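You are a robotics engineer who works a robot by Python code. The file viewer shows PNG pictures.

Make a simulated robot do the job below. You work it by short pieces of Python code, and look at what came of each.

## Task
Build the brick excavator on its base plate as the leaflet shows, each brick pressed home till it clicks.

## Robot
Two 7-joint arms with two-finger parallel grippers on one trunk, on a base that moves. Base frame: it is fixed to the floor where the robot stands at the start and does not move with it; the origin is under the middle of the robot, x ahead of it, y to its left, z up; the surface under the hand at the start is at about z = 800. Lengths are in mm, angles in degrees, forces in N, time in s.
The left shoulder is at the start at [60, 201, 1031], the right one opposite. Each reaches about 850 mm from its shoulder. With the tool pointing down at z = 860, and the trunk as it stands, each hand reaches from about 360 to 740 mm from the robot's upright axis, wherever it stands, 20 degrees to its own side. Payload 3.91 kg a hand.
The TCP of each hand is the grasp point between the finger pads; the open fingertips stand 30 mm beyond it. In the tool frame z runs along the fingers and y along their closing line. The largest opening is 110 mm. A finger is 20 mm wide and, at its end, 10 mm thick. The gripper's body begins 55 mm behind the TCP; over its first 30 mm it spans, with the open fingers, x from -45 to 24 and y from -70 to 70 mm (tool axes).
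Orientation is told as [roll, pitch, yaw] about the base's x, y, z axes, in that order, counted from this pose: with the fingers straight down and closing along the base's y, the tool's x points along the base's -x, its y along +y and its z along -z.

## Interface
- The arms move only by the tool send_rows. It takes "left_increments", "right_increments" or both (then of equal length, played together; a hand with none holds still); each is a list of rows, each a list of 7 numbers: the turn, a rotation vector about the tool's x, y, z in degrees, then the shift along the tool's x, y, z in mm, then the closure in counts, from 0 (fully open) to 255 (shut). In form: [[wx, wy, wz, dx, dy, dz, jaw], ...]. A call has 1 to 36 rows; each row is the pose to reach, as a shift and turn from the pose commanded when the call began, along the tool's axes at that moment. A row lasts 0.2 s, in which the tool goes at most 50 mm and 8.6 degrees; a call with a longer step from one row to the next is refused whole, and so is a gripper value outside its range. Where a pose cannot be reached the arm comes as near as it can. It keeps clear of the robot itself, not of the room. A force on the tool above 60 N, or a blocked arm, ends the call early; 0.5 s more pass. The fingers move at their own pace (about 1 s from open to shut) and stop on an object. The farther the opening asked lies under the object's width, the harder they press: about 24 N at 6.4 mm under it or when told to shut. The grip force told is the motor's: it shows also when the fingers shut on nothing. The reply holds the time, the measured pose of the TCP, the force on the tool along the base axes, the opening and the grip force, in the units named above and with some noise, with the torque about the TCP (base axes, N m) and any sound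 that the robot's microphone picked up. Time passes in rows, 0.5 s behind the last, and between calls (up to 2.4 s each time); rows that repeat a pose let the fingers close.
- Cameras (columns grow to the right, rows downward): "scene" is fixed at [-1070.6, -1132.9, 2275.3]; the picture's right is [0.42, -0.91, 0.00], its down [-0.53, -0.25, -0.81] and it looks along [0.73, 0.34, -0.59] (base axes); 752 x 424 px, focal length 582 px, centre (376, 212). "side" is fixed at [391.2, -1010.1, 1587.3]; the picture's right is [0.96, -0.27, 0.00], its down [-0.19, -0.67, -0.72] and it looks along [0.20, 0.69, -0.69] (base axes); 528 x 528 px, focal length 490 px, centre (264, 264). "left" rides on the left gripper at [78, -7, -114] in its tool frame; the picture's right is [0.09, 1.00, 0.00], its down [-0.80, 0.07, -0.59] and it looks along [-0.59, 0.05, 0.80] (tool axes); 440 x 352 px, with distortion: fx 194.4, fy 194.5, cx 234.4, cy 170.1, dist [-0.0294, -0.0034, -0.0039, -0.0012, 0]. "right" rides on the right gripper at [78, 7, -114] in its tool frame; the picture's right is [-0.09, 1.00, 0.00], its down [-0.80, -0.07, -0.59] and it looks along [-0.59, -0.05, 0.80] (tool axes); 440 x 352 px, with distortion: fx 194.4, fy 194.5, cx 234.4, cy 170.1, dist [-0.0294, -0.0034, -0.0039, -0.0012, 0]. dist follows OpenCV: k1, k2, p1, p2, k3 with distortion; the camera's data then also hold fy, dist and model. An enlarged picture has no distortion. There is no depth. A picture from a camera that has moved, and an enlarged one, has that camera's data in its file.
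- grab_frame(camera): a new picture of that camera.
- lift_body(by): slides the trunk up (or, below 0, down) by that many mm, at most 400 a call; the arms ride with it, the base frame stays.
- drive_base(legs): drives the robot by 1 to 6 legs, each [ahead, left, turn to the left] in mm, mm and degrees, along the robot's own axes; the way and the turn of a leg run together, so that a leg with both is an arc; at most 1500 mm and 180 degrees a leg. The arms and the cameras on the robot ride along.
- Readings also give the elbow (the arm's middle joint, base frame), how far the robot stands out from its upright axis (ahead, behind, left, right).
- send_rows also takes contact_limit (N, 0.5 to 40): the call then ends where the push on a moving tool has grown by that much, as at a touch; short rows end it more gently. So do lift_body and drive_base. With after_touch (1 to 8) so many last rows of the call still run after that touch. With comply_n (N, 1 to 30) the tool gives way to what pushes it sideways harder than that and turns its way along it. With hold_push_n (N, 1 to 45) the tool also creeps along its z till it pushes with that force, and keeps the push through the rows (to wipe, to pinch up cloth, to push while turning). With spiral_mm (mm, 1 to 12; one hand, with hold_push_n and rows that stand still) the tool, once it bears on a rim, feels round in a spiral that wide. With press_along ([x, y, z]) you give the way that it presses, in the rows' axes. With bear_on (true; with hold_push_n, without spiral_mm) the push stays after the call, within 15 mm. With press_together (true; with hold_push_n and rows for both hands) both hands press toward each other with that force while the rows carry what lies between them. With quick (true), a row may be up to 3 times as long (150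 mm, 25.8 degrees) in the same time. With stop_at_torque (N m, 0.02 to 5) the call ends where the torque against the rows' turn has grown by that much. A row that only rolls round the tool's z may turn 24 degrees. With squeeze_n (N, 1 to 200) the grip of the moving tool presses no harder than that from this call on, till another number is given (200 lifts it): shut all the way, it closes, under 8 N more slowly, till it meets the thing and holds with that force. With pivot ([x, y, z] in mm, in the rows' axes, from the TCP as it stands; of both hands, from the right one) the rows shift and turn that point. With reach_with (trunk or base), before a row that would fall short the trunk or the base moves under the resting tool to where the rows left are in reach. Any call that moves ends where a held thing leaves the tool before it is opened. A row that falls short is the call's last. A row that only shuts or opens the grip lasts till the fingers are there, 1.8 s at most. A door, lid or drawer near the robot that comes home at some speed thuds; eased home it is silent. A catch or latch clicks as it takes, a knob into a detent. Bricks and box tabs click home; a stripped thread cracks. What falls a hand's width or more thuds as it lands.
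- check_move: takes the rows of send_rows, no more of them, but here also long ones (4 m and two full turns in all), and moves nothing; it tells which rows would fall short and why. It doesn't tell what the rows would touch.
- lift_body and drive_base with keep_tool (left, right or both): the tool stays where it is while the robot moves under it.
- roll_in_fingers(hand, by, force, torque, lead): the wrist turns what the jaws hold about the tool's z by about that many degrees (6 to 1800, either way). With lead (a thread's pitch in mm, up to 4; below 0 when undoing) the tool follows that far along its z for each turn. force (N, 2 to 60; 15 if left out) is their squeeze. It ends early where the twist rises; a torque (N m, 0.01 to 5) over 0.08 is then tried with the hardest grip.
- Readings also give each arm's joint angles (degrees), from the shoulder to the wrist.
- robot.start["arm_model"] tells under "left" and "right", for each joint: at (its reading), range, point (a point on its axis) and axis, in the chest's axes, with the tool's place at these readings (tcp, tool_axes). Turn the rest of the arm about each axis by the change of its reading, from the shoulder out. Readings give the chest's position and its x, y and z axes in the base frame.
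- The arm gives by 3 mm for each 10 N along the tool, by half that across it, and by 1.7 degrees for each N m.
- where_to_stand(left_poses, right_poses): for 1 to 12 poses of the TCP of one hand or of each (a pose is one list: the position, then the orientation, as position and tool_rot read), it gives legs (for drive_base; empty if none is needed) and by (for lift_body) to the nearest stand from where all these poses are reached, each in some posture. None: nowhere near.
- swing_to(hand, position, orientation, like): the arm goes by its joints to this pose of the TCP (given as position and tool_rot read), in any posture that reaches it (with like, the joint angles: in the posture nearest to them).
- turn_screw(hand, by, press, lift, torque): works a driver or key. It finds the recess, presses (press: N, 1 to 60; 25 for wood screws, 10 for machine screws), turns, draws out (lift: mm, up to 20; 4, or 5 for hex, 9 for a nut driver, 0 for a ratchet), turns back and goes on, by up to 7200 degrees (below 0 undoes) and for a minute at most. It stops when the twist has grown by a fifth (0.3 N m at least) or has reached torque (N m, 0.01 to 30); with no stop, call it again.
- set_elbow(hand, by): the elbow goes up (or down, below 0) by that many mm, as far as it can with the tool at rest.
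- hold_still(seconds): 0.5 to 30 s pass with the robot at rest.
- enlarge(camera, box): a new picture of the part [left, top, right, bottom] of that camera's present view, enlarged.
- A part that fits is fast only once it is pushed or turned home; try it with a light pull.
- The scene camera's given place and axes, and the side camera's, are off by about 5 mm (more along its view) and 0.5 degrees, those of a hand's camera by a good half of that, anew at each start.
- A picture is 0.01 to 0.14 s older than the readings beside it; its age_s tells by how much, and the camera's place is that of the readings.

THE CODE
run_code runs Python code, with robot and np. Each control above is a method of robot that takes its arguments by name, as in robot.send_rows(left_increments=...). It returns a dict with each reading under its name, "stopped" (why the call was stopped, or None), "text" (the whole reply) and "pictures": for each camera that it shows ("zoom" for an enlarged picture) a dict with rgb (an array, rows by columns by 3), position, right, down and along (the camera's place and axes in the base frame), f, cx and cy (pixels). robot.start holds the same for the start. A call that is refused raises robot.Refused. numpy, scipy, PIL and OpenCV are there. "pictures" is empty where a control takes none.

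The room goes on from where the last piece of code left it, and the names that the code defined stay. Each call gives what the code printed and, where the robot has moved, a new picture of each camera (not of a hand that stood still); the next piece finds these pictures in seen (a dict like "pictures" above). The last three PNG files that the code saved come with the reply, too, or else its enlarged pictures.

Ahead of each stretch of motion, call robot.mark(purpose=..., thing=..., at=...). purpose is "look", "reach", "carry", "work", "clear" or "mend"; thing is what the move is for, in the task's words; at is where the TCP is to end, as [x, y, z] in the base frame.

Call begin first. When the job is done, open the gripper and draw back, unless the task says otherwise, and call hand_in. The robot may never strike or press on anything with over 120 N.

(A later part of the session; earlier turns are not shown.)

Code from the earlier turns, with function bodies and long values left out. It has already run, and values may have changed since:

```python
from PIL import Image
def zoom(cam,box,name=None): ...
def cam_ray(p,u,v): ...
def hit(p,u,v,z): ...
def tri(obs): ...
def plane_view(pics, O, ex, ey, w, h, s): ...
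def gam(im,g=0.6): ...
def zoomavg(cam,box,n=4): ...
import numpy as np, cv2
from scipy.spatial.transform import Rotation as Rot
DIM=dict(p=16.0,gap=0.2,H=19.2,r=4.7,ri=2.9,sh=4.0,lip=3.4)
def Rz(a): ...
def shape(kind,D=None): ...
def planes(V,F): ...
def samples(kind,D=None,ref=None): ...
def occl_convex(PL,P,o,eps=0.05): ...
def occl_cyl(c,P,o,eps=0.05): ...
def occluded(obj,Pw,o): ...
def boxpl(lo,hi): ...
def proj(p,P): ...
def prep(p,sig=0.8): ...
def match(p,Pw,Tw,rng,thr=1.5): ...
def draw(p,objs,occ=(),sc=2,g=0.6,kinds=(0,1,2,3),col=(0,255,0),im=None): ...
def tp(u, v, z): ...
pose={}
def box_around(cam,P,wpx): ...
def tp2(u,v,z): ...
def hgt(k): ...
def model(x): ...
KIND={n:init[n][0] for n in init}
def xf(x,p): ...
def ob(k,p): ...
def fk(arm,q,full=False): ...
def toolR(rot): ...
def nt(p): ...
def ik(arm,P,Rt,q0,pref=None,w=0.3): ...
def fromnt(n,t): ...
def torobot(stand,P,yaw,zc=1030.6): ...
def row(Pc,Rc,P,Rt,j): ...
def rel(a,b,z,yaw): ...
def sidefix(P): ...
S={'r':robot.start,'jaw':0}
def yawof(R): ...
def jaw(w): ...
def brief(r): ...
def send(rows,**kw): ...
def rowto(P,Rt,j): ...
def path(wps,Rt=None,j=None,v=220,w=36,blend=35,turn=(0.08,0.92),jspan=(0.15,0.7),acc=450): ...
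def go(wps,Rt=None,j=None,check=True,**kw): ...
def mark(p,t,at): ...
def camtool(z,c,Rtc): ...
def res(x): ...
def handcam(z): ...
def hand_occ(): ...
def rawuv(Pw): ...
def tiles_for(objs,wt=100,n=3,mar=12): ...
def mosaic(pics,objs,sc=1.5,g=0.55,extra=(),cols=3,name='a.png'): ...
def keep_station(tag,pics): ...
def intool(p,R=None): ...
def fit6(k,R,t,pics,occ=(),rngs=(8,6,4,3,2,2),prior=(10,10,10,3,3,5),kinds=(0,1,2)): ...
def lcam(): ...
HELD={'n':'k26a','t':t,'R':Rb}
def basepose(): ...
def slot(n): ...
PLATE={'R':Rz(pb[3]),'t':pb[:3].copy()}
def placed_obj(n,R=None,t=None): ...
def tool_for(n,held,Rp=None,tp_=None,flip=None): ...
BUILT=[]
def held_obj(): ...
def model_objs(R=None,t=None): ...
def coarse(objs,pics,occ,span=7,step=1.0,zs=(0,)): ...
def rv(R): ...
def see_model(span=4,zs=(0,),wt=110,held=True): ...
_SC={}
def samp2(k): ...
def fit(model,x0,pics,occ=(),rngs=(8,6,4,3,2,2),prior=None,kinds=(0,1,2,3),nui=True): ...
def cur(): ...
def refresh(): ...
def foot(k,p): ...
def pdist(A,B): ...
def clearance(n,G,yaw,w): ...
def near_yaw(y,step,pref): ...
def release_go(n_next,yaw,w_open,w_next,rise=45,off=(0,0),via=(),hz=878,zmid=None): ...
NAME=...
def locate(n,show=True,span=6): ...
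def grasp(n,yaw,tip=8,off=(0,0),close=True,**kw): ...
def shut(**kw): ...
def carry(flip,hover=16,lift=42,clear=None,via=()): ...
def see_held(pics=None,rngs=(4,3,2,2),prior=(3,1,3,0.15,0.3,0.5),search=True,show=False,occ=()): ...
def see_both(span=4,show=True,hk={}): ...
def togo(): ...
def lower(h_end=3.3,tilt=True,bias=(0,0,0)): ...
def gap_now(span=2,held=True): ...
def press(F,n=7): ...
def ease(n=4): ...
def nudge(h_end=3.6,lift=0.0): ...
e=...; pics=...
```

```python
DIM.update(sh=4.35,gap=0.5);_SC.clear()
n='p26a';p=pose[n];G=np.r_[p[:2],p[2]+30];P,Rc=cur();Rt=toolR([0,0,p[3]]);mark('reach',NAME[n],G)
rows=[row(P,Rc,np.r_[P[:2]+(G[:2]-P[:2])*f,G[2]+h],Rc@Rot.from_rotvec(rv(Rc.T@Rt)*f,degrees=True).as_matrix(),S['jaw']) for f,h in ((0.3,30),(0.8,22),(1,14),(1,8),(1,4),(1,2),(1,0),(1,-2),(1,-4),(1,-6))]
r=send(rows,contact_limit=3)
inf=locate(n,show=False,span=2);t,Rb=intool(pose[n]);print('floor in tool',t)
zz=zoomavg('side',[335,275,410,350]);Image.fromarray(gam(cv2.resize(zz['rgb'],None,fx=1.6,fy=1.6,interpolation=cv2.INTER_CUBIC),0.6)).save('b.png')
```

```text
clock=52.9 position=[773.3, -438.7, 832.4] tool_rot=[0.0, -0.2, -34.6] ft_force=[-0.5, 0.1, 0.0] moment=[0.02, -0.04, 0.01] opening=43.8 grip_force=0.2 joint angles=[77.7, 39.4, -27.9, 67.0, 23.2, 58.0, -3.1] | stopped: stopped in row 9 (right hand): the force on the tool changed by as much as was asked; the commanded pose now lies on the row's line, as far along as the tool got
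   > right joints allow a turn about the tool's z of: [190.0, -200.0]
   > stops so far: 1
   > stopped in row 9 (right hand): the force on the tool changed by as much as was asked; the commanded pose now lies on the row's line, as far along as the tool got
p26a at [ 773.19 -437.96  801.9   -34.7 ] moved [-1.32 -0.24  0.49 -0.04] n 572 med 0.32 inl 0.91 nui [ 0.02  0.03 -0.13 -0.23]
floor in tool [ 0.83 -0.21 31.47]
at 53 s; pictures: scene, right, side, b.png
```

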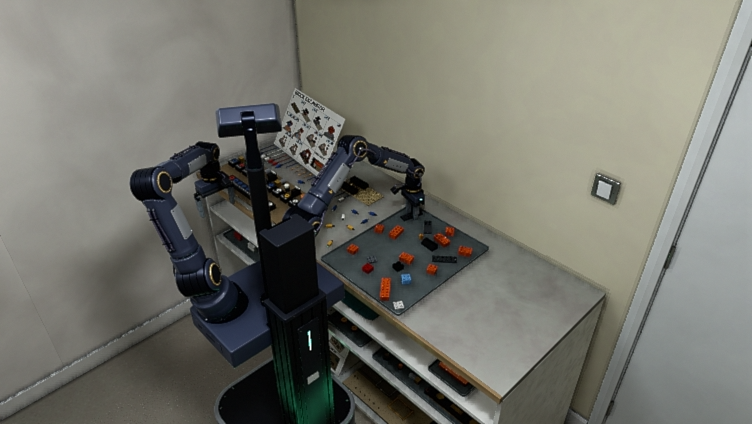

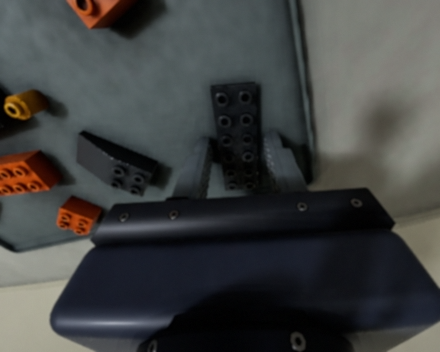

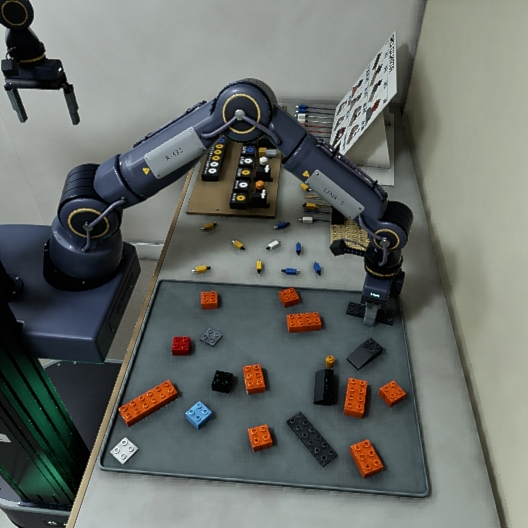

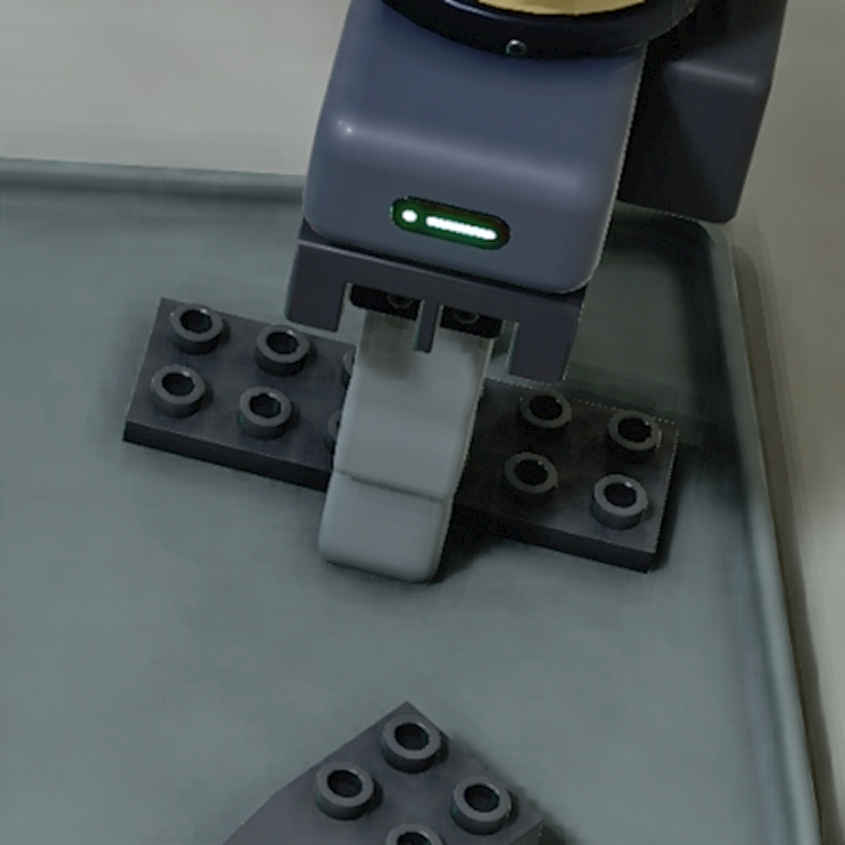

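```python
HELD.clear();HELD['n']=n;t,Rb=intool(pose[n]);HELD.update(t=t,R=Rb,Rn=np.round(Rb));shut()
def carry(flip,hover=15,lift=42,clear=None,via=()):
    n=HELD['n'];Pt,Rt=tool_for(n,HELD,flip=flip);Rt=toolR([0,0,yawof(Rt)]);P,Rc=cur();H=Pt+[0,0,hover]
    top=max([o[2][2]+hgt(o[0])+4 for o in model_objs()]);zc=max(top+14+HELD['t'][2],H[2]+14,P[2]+lift) if clear is None else clear
    L=np.linalg.norm(H[:2]-P[:2]);dirn=(H-P)[:2]/L
    wps=[P+[0,0,lift]]+[np.array(v,float) for v in via]+[np.r_[H[:2]-dirn*min(130,L/2),zc+4],np.r_[H[:2],zc],H]
    rows=path(wps,Rt,blend=22,turn=(0.15,0.8),v=235)
    a,b=np.array(rows[-2]),np.array(rows[-1]);rows=rows[:-1]+[(a*0.3+b*0.7).tolist(),b.tolist()]   # ease in
    t=robot.check_move(right_increments=[q[:6]+[int(q[6])] for q in rows])['text']
    if 'every row is in reach' not in t: raise Exception(t)
    mark('carry',NAME[n],Pt);return send(rows)
carry(-21)
pics=see_both()
```

```text
clock=53.6 position=[773.7, -439.1, 832.6] tool_rot=[-0.1, -0.1, -34.6] ft_force=[-0.4, 0.3, 0.2] moment=[-0.03, 0.0, 0.0] opening=30.9 grip_force=24.1 joint angles=[77.7, 39.5, -27.9, 66.7, 23.2, 58.3, -3.0] | stopped: None
   > right_mean force: [-0.11, 0.15, 0.37]
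   > right joints allow a turn about the tool's z of: [190.0, -200.0]
   > stops so far: 1
clock=57.1 position=[870.7, -107.0, 871.4] tool_rot=[-0.3, 0.0, -21.7] ft_force=[-0.3, 1.1, 0.6] moment=[-0.01, 0.01, -0.02] opening=30.9 grip_force=24.3 joint angles=[44.9, 49.1, -27.9, 45.1, 11.5, 71.4, 27.4] | stopped: None
   > right joints allow a turn about the tool's z of: [150.0, -210.0]
   > stops so far: 1
held [ 1.07 -0.15 31.49] shift [ 0.23 -0.15  0.02] tilt [-0.02  0.05  0.19] n 680 med 0.3 inl 0.91 nui [-0.    0.04 -0.19 -0.4 ]
plate [ 845.67 -166.    799.98] shift [ 1.33 -1.39  1.33] rpy [  -0.13   -0.03 -110.87] n 4702 med 0.3 givencam [  77.98    7.85 -113.42]
to go [ 1.15 -0.95 14.49] [-0.14  0.09 -0.96]
at 57 s; pictures: scene, right, side, b.png, a.png
```

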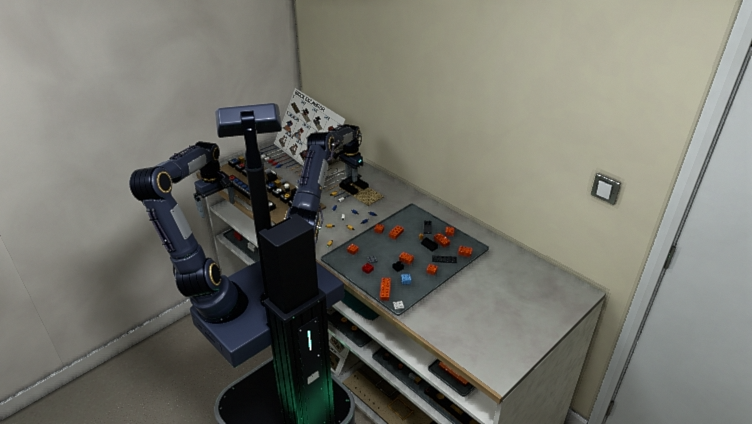

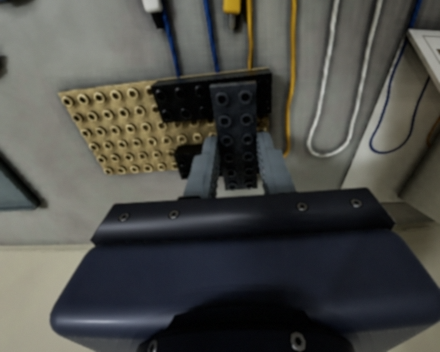

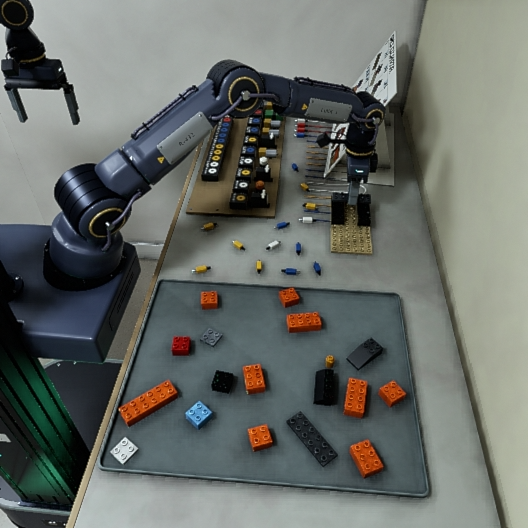

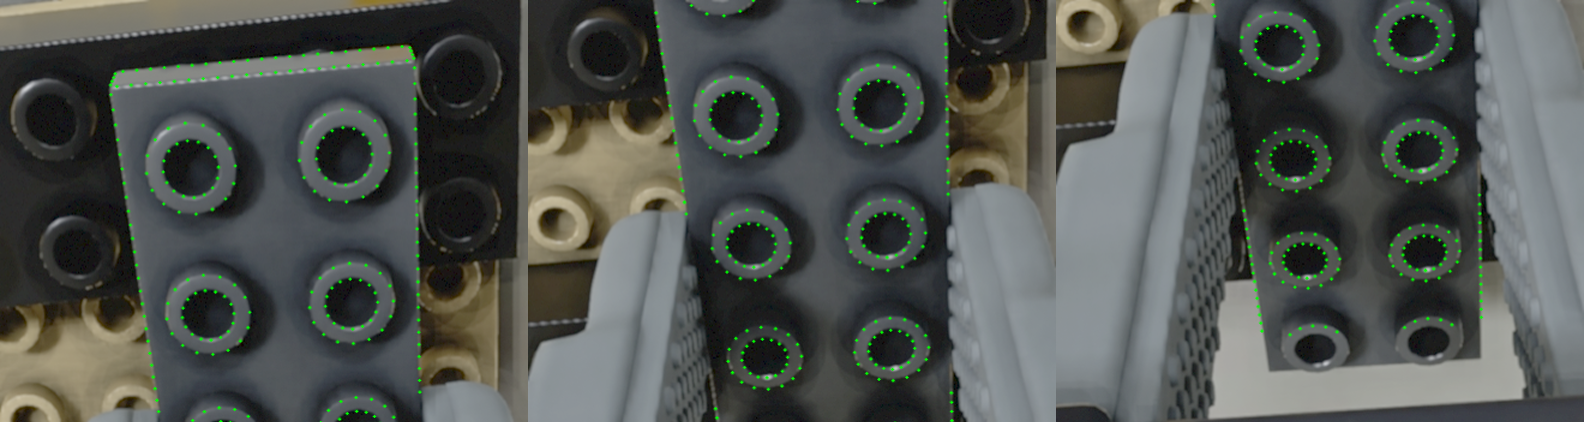

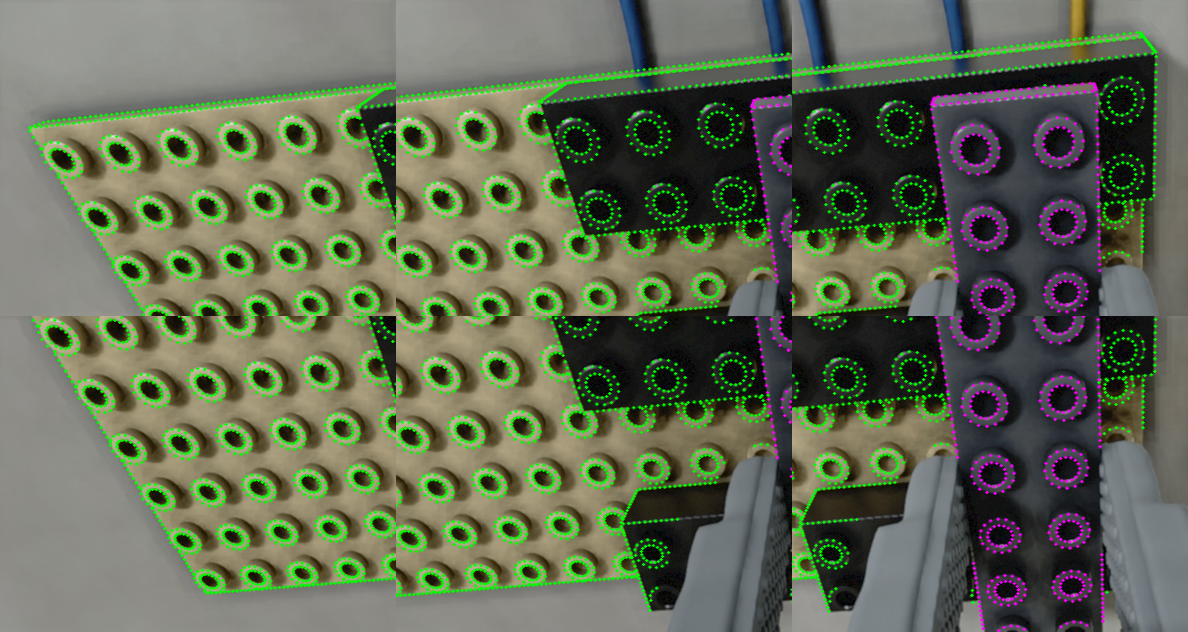

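```python
DIM.update(sh=4.1,gap=0.4);_SC.clear()
def nudge(h_end=3.4,lift=0.0):
    n=HELD['n'];P,Rc=cur();Pt,Rt=tool_for(n,HELD,flip=yawof(Rc))
    Rt=Rc if KIND[n][0]=='round' else Rz(yawof(Rt)-yawof(Rc))@Rc
    Pt=placed_obj(n)[2]-Rt@HELD['t'];d=Rc.T@(Pt-P);w=rv(Rc.T@Rt);up=Rc.T@PLATE['R'][:,2];h0=-d@up;lat=d+up*h0
    mark('work',NAME[n],Pt)
    return send([np.r_[w,lat+up*lift,S['jaw']],np.r_[w,lat-up*(h0-h_end),S['jaw']]])
def seat(F,rows=7,first=True,tol=0.45,name='a.png',h1=5.6):
    if first: lower(h1)
    pics,e=gap_now(held=False)
    for k in range(3):
        if np.hypot(*e[:2])<tol and e[2]<6.5: break
        nudge(3.6,lift=max(0,5.2-e[2]) if np.hypot(*e[:2])>0.8 else 0);pics,e=gap_now(held=False)
    else: print('NOT ALIGNED');mosaic(pics,model_objs(),extra=[held_obj()],sc=0.8);return 0
    c=press(F,rows)
    if c: ease(4)
    pics,e=gap_now();print('CLICKS',c)
    mosaic(pics,model_objs(),extra=[held_obj()],sc=0.8,name=name);return c
seat(33,8)
```

```text
clock=58.4 position=[868.1, -109.0, 862.0] tool_rot=[-0.2, 0.3, -20.5] ft_force=[1.2, 0.1, 0.8] moment=[-0.03, -0.04, 0.01] opening=30.9 grip_force=24.0 joint angles=[45.2, 49.4, -27.4, 46.0, 11.5, 70.4, 26.0] | stopped: None
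   > right joints allow a turn about the tool's z of: [160.0, -210.0]
   > stops so far: 1
plate [ 845.32 -166.76  798.61] shift [-0.35 -0.76 -1.36] rpy [  -0.08   -0.1  -110.95] n 4245 med 0.29 givencam [  78.21    8.43 -113.16]
piece minus slot (plate axes) [ 0.67 -0.98  6.27] turn [-0.04  0.26  0.31]
clock=59.2 position=[870.3, -105.4, 861.1] tool_rot=[0.1, -0.1, -20.9] ft_force=[0.6, 0.9, 3.0] moment=[-0.03, -0.06, 0.03] opening=30.9 grip_force=24.0 joint angles=[45.1, 49.5, -27.5, 46.3, 11.6, 69.4, 26.4] | stopped: None
   > right joints allow a turn about the tool's z of: [160.0, -210.0]
   > stops so far: 1
plate [ 845.68 -165.49  799.68] shift [0.36 1.27 1.07] rpy [   0.07    0.17 -111.23] n 4315 med 0.3 givencam [  78.67    6.81 -113.21]
piece minus slot (plate axes) [-1.01 -0.46  4.08] turn [ 0.05 -0.01  0.19]
clock=59.9 position=[869.3, -106.9, 859.8] tool_rot=[0.1, 0.0, -20.9] ft_force=[0.1, 0.0, 1.0] moment=[-0.01, 0.03, 0.04] opening=30.9 grip_force=23.4 joint angles=[45.2, 49.5, -27.4, 46.3, 11.7, 69.6, 26.3] | stopped: None
   > right joints allow a turn about the tool's z of: [160.0, -210.0]
   > stops so far: 1
plate [ 845.15 -165.04  798.81] shift [-0.54  0.45 -0.87] rpy [  -0.14   -0.04 -111.02] n 4228 med 0.3 givencam [  78.29    7.95 -112.94]
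piece minus slot (plate axes) [0.01 0.07 3.53] turn [ 0.23 -0.05 -0.02]
clock=61.9 position=[868.8, -106.6, 851.0] tool_rot=[0.4, -0.7, -21.0] ft_force=[-2.0, -2.9, 28.8] moment=[-0.04, 0.05, -0.03] opening=31.1 grip_force=24.2 joint angles=[45.6, 50.5, -27.3, 46.1, 11.9, 68.2, 26.4] | stopped: None
   > right_mean force: [-3.72, -1.55, 22.97]
   > right joints allow a turn about the tool's z of: [160.0, -210.0]
   > heard: click
   > stops so far: 1
clock=62.8 position=[870.4, -106.3, 853.0] tool_rot=[0.3, -0.3, -21.0] ft_force=[0.9, 0.3, 0.9] moment=[0.1, -0.12, 0.0] opening=31.1 grip_force=23.8 joint angles=[45.4, 50.1, -27.2, 46.5, 11.8, 68.4, 26.3] | stopped: None
   > right_mean force: [-1.03, -1.18, 10.12]
   > right joints allow a turn about the tool's z of: [160.0, -210.0]
   > stops so far: 1
held [ 2.36 -0.16 28.21] shift [ 1.3  -0.   -3.28] tilt [-0.   -0.08  0.01] n 501 med 0.46 inl 0.72 nui [-0.39  0.36 -0.34 -0.28]
plate [ 846.13 -164.82  799.43] shift [0.99 0.22 0.62] rpy [  -0.31   -0.08 -110.96] n 3691 med 0.3 givencam [  77.99    7.49 -112.53]
piece minus slot (plate axes) [-0.03 -0.8  -0.99] turn [ 0.43 -0.65  0.05]
CLICKS 1
at 63 s; pictures: scene, right, side, a.png
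```

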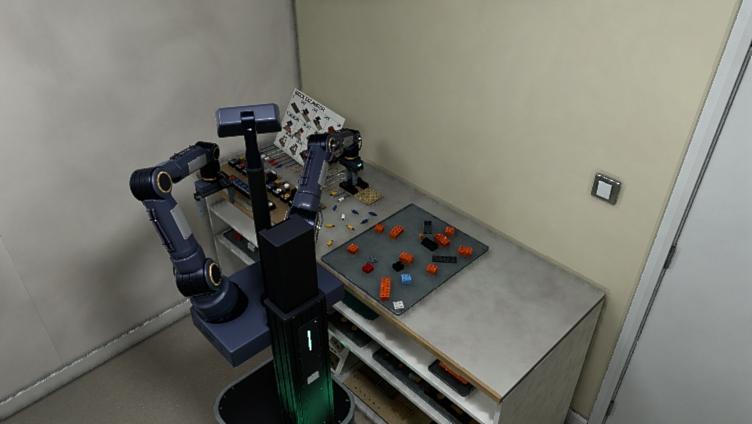

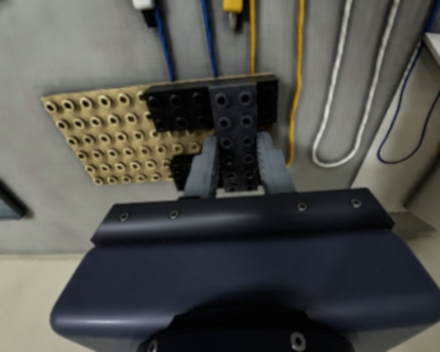

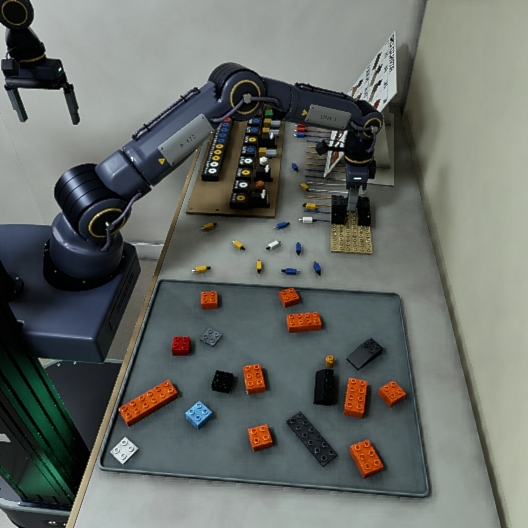

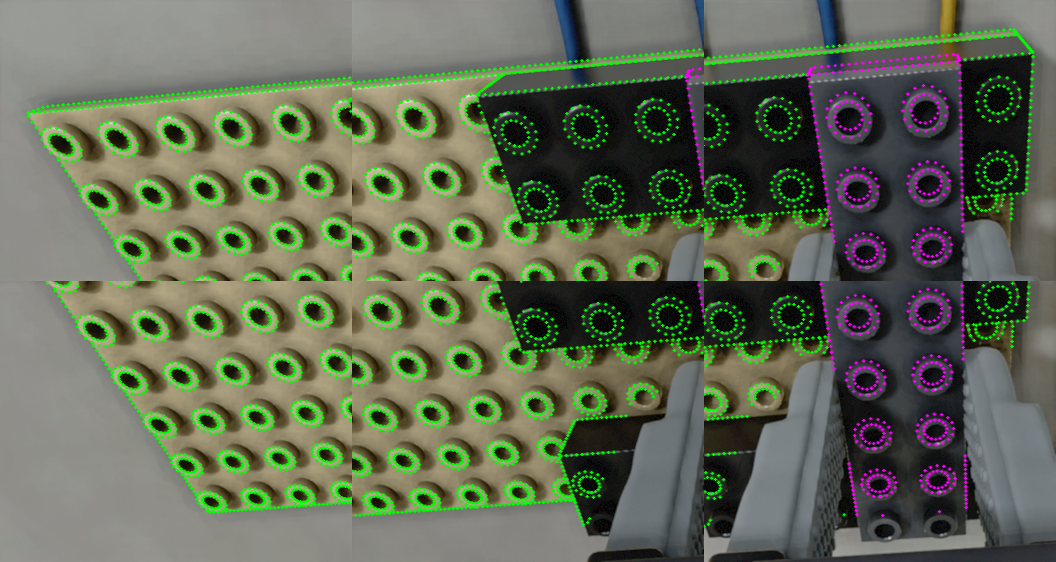

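```python
def verify(n,show=True,refit=False,name='b.png'):
    k,R,t=placed_obj(n);oth=[o for m,o in zip([None]+BUILT,model_objs()) if m!=n];pics=tiles_for([(k,R,t)],wt=80,mar=7,n=4)
    best=None
    for dz in (0,1.5,3.2):
        o,inf=fit6(k,R,t+[0,0,dz],pics,occ=oth,rngs=(5,4,3,2,2),prior=(2,2,3,1,1,1),kinds=(0,1,2) if k[0]!='round' else (0,1,2,4));sc=inf['inl']*inf['n']
        if best is None or sc>best[0]+5: best=(sc,o,inf)
    _,o,inf=best;e=PLATE['R'].T@(o[2]-t);print('VERIFY',n,e,'turn',rv(PLATE['R'].T@o[1]@R.T@PLATE['R']),'n',inf['n'],'inl',round(inf['inl'],2))
    if HELD.get('n')==n: tt,Rb=intool(o[2],o[1]);print('   slip',tt-HELD['t']);HELD['t']=tt
    if show: mosaic(pics,[o],sc=1.0,g=0.5,name=name)
    return e
verify('p26a')
zz=zoomavg('side',[320,180,390,250]);Image.fromarray(gam(cv2.resize(zz['rgb'],None,fx=1.8,fy=1.8,interpolation=cv2.INTER_CUBIC),0.5)).save('a.png')
```

```text
VERIFY p26a [-0.01  0.11 -0.09] turn [0.19 0.06 0.02] n 662 inl 0.94
   slip [-0.92 -0.01 -0.89]
at 63 s; pictures: b.png, a.png
```

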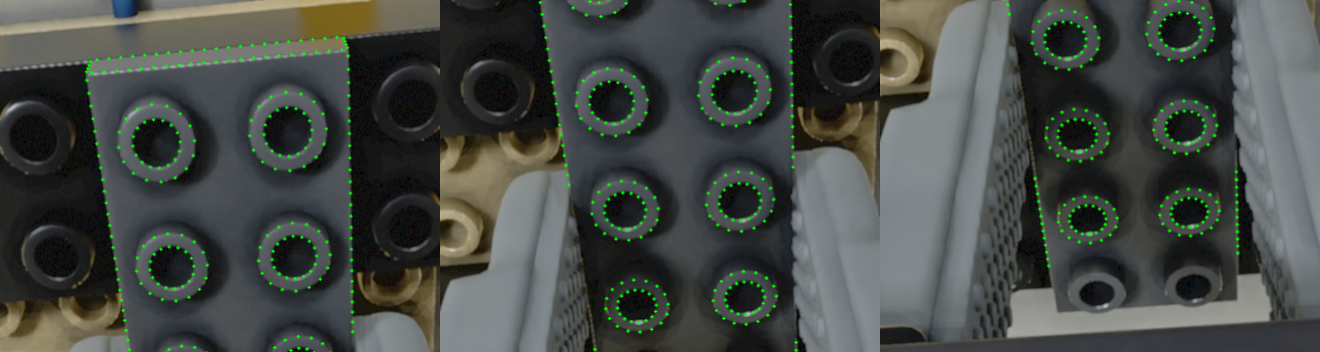

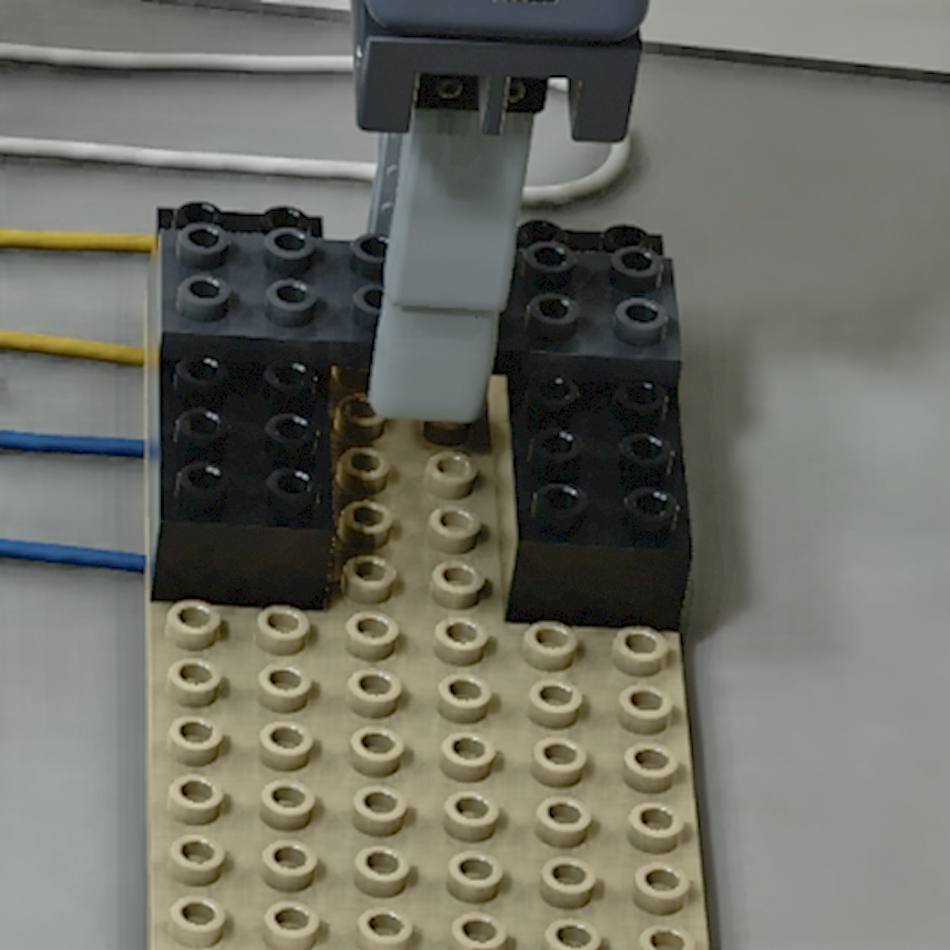

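```python
for m in pose:
    if m not in BUILT: pose[m][:3]+=[-1.6,-3.3,-0.5] if m!='p26a' else 0
release_go('p26b',pose['p26b'][3]+90,44,110,hz=868,rise=50)
inf=locate('p26b');a=pose['p26b'].copy();print(intool(a)[0])
```

```text
clock=63.6 position=[871.2, -106.8, 852.1] tool_rot=[0.0, 0.2, -20.9] ft_force=[0.1, -0.2, 0.6] moment=[0.0, 0.0, 0.01] opening=43.9 grip_force=0.1 joint angles=[45.6, 50.4, -27.2, 45.8, 11.8, 69.4, 26.3] | stopped: None
   > right_mean force: [0.38, 0.15, 0.76]
   > right joints allow a turn about the tool's z of: [160.0, -210.0]
   > stops so far: 1
clock=68.2 position=[563.4, -659.4, 871.9] tool_rot=[-0.1, 0.4, 20.3] ft_force=[0.6, -0.4, 0.5] moment=[-0.01, 0.0, -0.01] opening=109.8 grip_force=0.0 joint angles=[116.6, 36.5, -20.6, 70.6, 28.6, 61.8, -94.5] | stopped: None
   > right joints allow a turn about the tool's z of: [280.0, -80.0]
   > stops so far: 1
p26b at [ 567.69 -657.16  802.53  -69.48] moved [1.6  1.61 0.53 0.25] n 904 med 0.18 inl 0.93 nui [ 0.01 -0.03 -0.43 -0.31]
[-5.18  0.59 68.84]
at 68 s; pictures: scene, right, side, a.png
```

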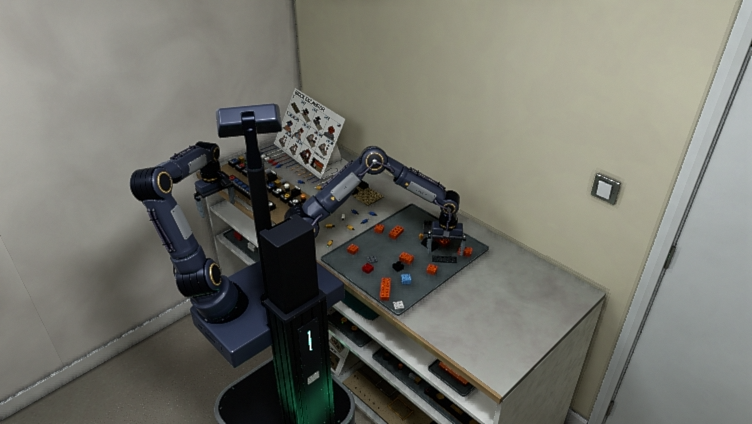

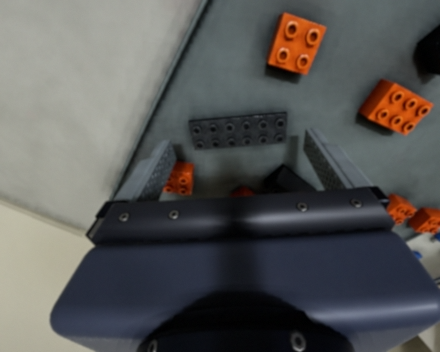

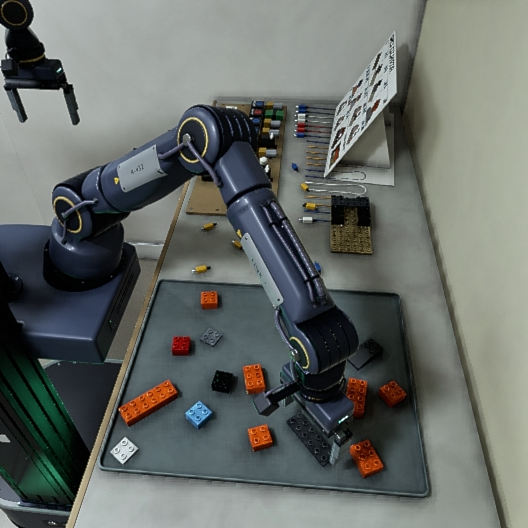

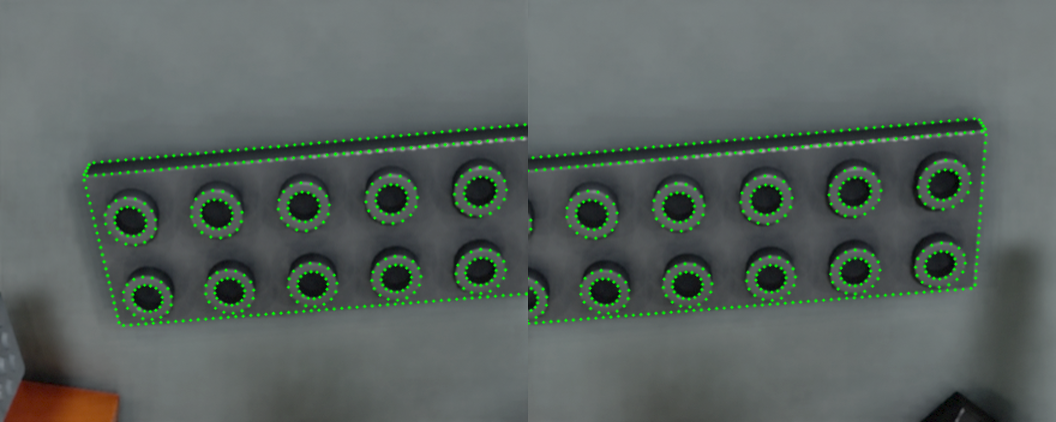

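```python
def grasp(n,yaw,tip=8,off=(0,0),recheck=False,ztol=0.6,xtol=1.5,**kw):
    """off: TCP offset in the piece's own axes"""
    p=pose[n];G=np.r_[p[:2]+Rz(p[3])[:2,:2]@np.array(off,float),p[2]+30+tip];P,Rc=cur();Rt=toolR([0,0,yaw]);mark('reach',NAME[n],G)
    rows=path([np.r_[G[:2],(P[2]+G[2])/2+5],G],Rt,blend=12,v=90,turn=(0,0.55),acc=200);send(rows);pre=[]
    if recheck:
        locate(n,show=False,span=2);p=pose[n];G=np.r_[p[:2]+Rz(p[3])[:2,:2]@np.array(off,float),p[2]+30+tip];P,Rc=cur();d=Rc.T@(G-P);print('left to go',d)
        if abs(d[2])>ztol or abs(d[0])>xtol: pre=[np.r_[0,0,0,d,S['jaw']]]
    HELD.clear();HELD['n']=n;t,Rb=intool(pose[n]);d=pre[0][3:6] if pre else np.zeros(3);t=t-d;t[1]=0;HELD.update(t=t,R=np.round(Rb),Rn=np.round(Rb));print('piece in tool',t,rv(Rb@HELD['Rn'].T))
    return send(pre+[np.r_[0,0,0,d,255]],**kw)
grasp('p26b',pose['p26b'][3]+90,tip=2.4,recheck=True)
carry(68)
pics=see_both()
```

```text
clock=69.5 position=[568.5, -657.5, 833.4] tool_rot=[0.2, 0.3, 20.5] ft_force=[0.3, 0.6, 0.3] moment=[0.01, 0.01, -0.02] opening=109.8 grip_force=0.0 joint angles=[116.0, 40.0, -19.4, 71.1, 29.7, 57.8, -94.8] | stopped: None
   > right joints allow a turn about the tool's z of: [280.0, -80.0]
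   > stops so far: 1
p26b at [ 566.34 -657.69  801.15  -69.54] moved [-1.35 -0.52 -1.38 -0.07] n 750 med 0.18 inl 0.96 nui [ 0.01 -0.01  0.04  0.15]
left to go [ 2.08 -0.63  0.26]
piece in tool [-0.12  0.   32.4 ] [ 0.22 -0.21  0.04]
clock=71.0 position=[567.3, -659.1, 835.7] tool_rot=[0.3, 0.4, 20.5] ft_force=[0.1, -1.1, 2.3] moment=[0.01, -0.01, -0.03] opening=94.8 grip_force=23.7 joint angles=[116.2, 40.2, -19.4, 70.8, 29.6, 58.1, -94.8] | stopped: None
   > right joints allow a turn about the tool's z of: [280.0, -80.0]
   > stops so far: 1
clock=75.7 position=[856.8, -134.9, 872.8] tool_rot=[-0.4, -0.1, 69.0] ft_force=[-0.2, 0.1, -0.9] moment=[0.02, 0.0, 0.01] opening=94.8 grip_force=24.4 joint angles=[53.1, 43.0, -11.3, 52.8, -2.4, 66.8, -60.2] | stopped: None
   > right joints allow a turn about the tool's z of: [250.0, -120.0]
   > stops so far: 1
held [ 0.06 -0.11 32.01] shift [ 0.18 -0.11 -0.39] tilt [ 0.27 -0.07  0.  ] n 631 med 0.2 inl 0.94 nui [ 0.01  0.02  0.44 -0.36]
plate [ 844.62 -164.87  798.25] shift [-1.51 -0.05 -1.19] rpy [   0.21   -0.04 -110.97] n 3601 med 0.24 givencam [  76.74    6.24 -112.64]
to go [ 1.42  1.31 16.3 ] [-0.31  0.22 -0.01]
at 76 s; pictures: scene, right, side, b.png, a.png
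```

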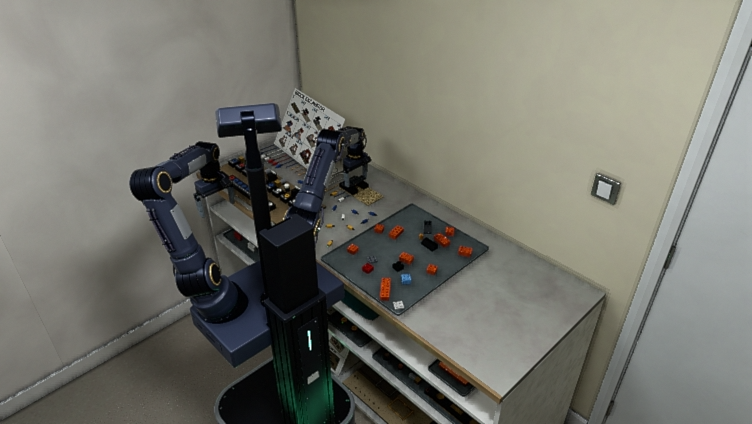

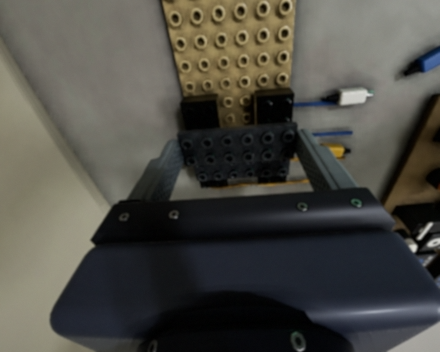

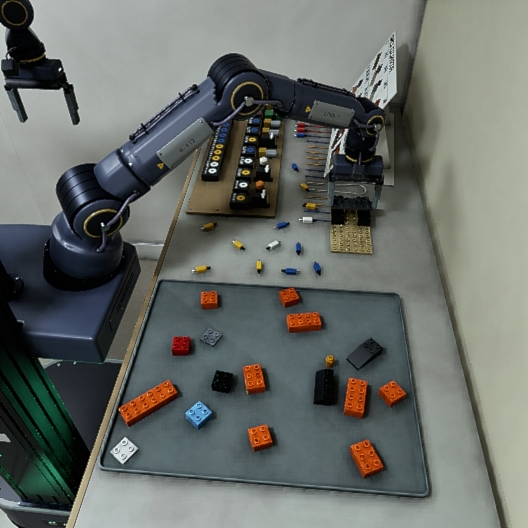

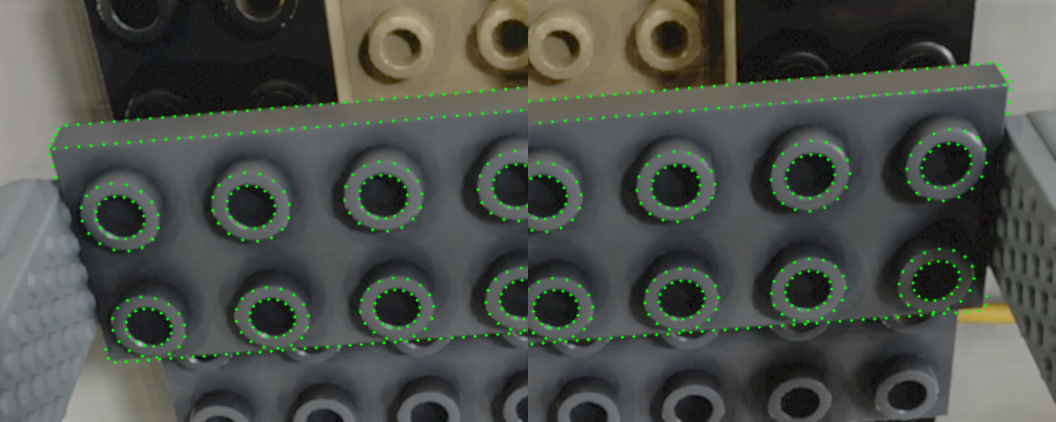

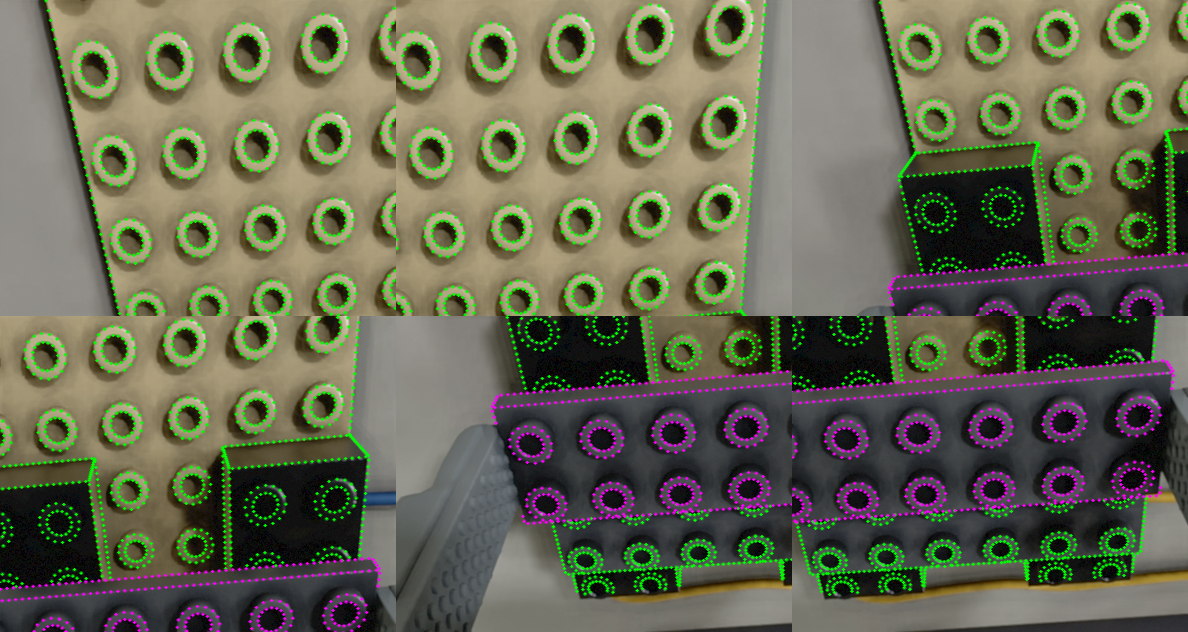

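```python
def settle(t=0.5):
    r=robot.hold_still(seconds=t);S['r']=r;brief(r)
settle();pics=see_model(span=2);togo()
```

```text
clock=76.2 position=[856.9, -134.9, 872.8] tool_rot=[-0.4, -0.1, 69.0] ft_force=[0.5, 0.2, 0.1] moment=[-0.03, 0.0, 0.01] opening=94.8 grip_force=24.0 joint angles=[53.1, 43.0, -11.3, 52.8, -2.4, 66.8, -60.2] | stopped: None
   > right_mean force: [-0.07, -0.55, -0.05]
   > stops so far: 1
plate [ 844.91 -164.02  798.27] shift [0.29 0.85 0.02] rpy [   0.21   -0.04 -110.97] n 3664 med 0.25 givencam [  76.74    6.24 -112.69]
to go [ 0.54  1.42 16.31] [-0.3   0.21 -0.01]
at 76 s; pictures: scene, side, 823_zoom.png, 824_zoom.png, 825_zoom.png
```

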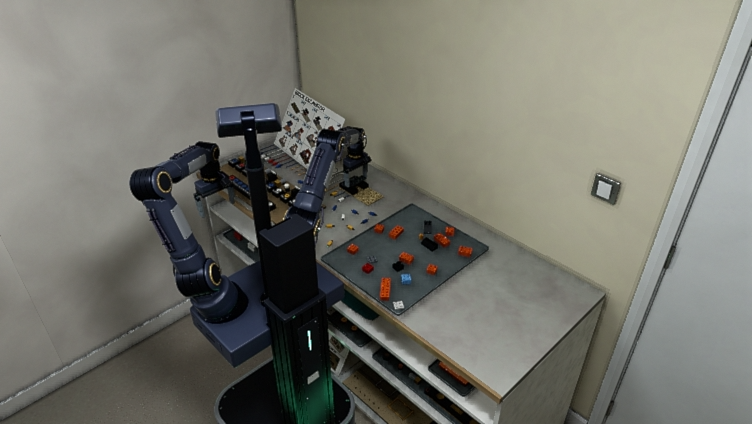

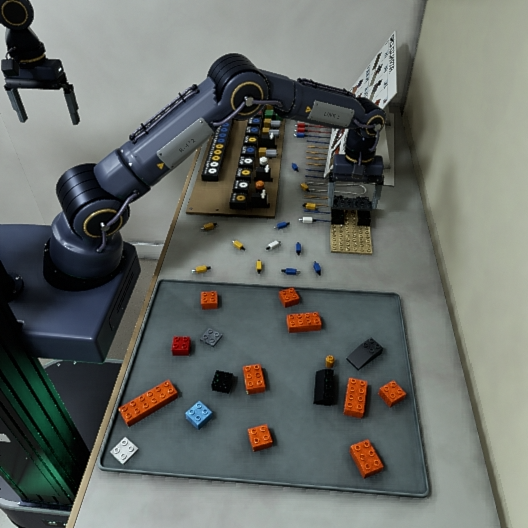

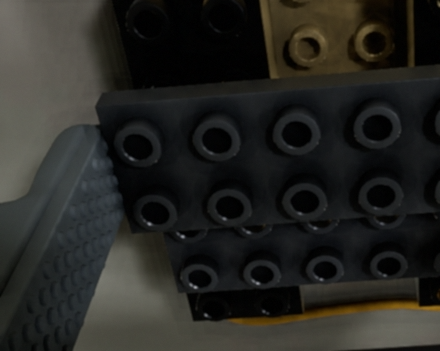

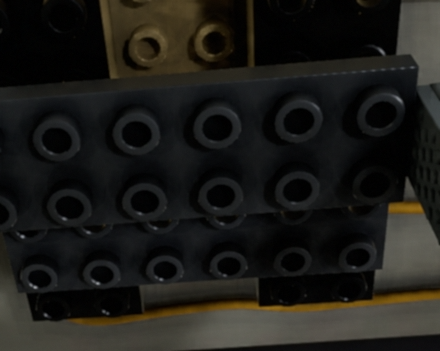

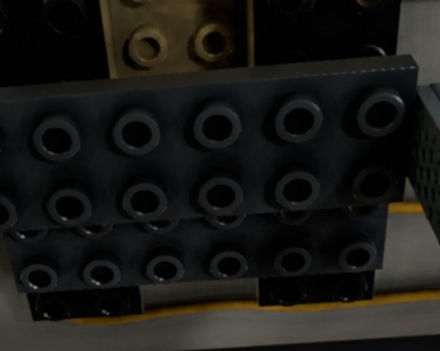

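```python
def settle(t=0.5): S['r']=robot.hold_still(seconds=t)
def seat(F,rows=7,first=True,tol=0.6,h1=4.9,bias=(0,0,0),do_ease=True):
    if first: lower(h1,bias=bias);settle()
    pics,e=gap_now(held=False)
    for k in range(3):
        if np.hypot(*e[:2])<tol and e[2]<6.2: break
        nudge(3.6,lift=max(0,5.2-e[2]) if np.hypot(*e[:2])>1.0 else 0);settle();pics,e=gap_now(held=False)
    else: print('NOT ALIGNED');mosaic(pics,model_objs(),extra=[held_obj()],sc=0.8);return 0
    c=press(F,rows)
    if c and do_ease: ease(4)
    pics=see_model(span=2);verify(HELD['n']);print('CLICKS',c);return c
seat(30,8,bias=(0.5,0,0))
zz=zoomavg('side',[320,180,390,250]);Image.fromarray(gam(cv2.resize(zz['rgb'],None,fx=1.6,fy=1.6,interpolation=cv2.INTER_CUBIC),0.5)).save('a.png')
```

```text
clock=77.4 position=[855.3, -134.2, 861.4] tool_rot=[0.1, 0.3, 69.1] ft_force=[-0.3, 0.5, -0.8] moment=[-0.02, -0.01, 0.0] opening=94.8 grip_force=24.3 joint angles=[53.2, 44.0, -11.3, 53.1, -2.4, 66.1, -60.1] | stopped: None
   > right joints allow a turn about the tool's z of: [250.0, -120.0]
   > stops so far: 1
plate [ 844.93 -164.49  798.93] shift [ 0.02 -0.46  0.66] rpy [   0.24    0.02 -110.91] n 2818 med 0.19 givencam [  77.78    6.54 -113.09]
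piece minus slot (plate axes) [-0.16 -0.38  4.55] turn [-0.25  0.08 -0.01]
clock=79.7 position=[854.9, -133.8, 855.0] tool_rot=[-0.3, 0.0, 69.1] ft_force=[-2.9, -0.2, 29.8] moment=[0.05, 0.15, 0.0] opening=94.9 grip_force=24.0 joint angles=[53.5, 45.0, -11.1, 52.7, -2.3, 65.2, -60.2] | stopped: None
   > right_mean force: [-1.86, -0.36, 21.12]
   > right joints allow a turn about the tool's z of: [250.0, -120.0]
   > heard: click
   > stops so far: 1
clock=80.7 position=[855.1, -133.9, 855.1] tool_rot=[-0.1, 0.1, 69.0] ft_force=[1.0, -0.3, 1.5] moment=[0.11, -0.17, 0.01] opening=94.8 grip_force=24.3 joint angles=[53.4, 44.3, -11.1, 53.5, -2.3, 65.1, -60.2] | stopped: None
   > right_mean force: [-1.19, 0.06, 9.5]
   > right joints allow a turn about the tool's z of: [250.0, -120.0]
   > stops so far: 1
plate [ 844.06 -164.32  798.42] shift [-0.88  0.16 -0.51] rpy [   0.02   -0.08 -110.9 ] n 2656 med 0.21 givencam [  78.08    6.31 -113.34]
VERIFY p26b [-0.11  0.03 -0.5 ] turn [ 0.01  0.03 -0.04] n 631 inl 0.96
   slip [ 0.01  0.01 -0.3 ]
CLICKS 1
at 81 s; pictures: scene, right, side, b.png, a.png
```

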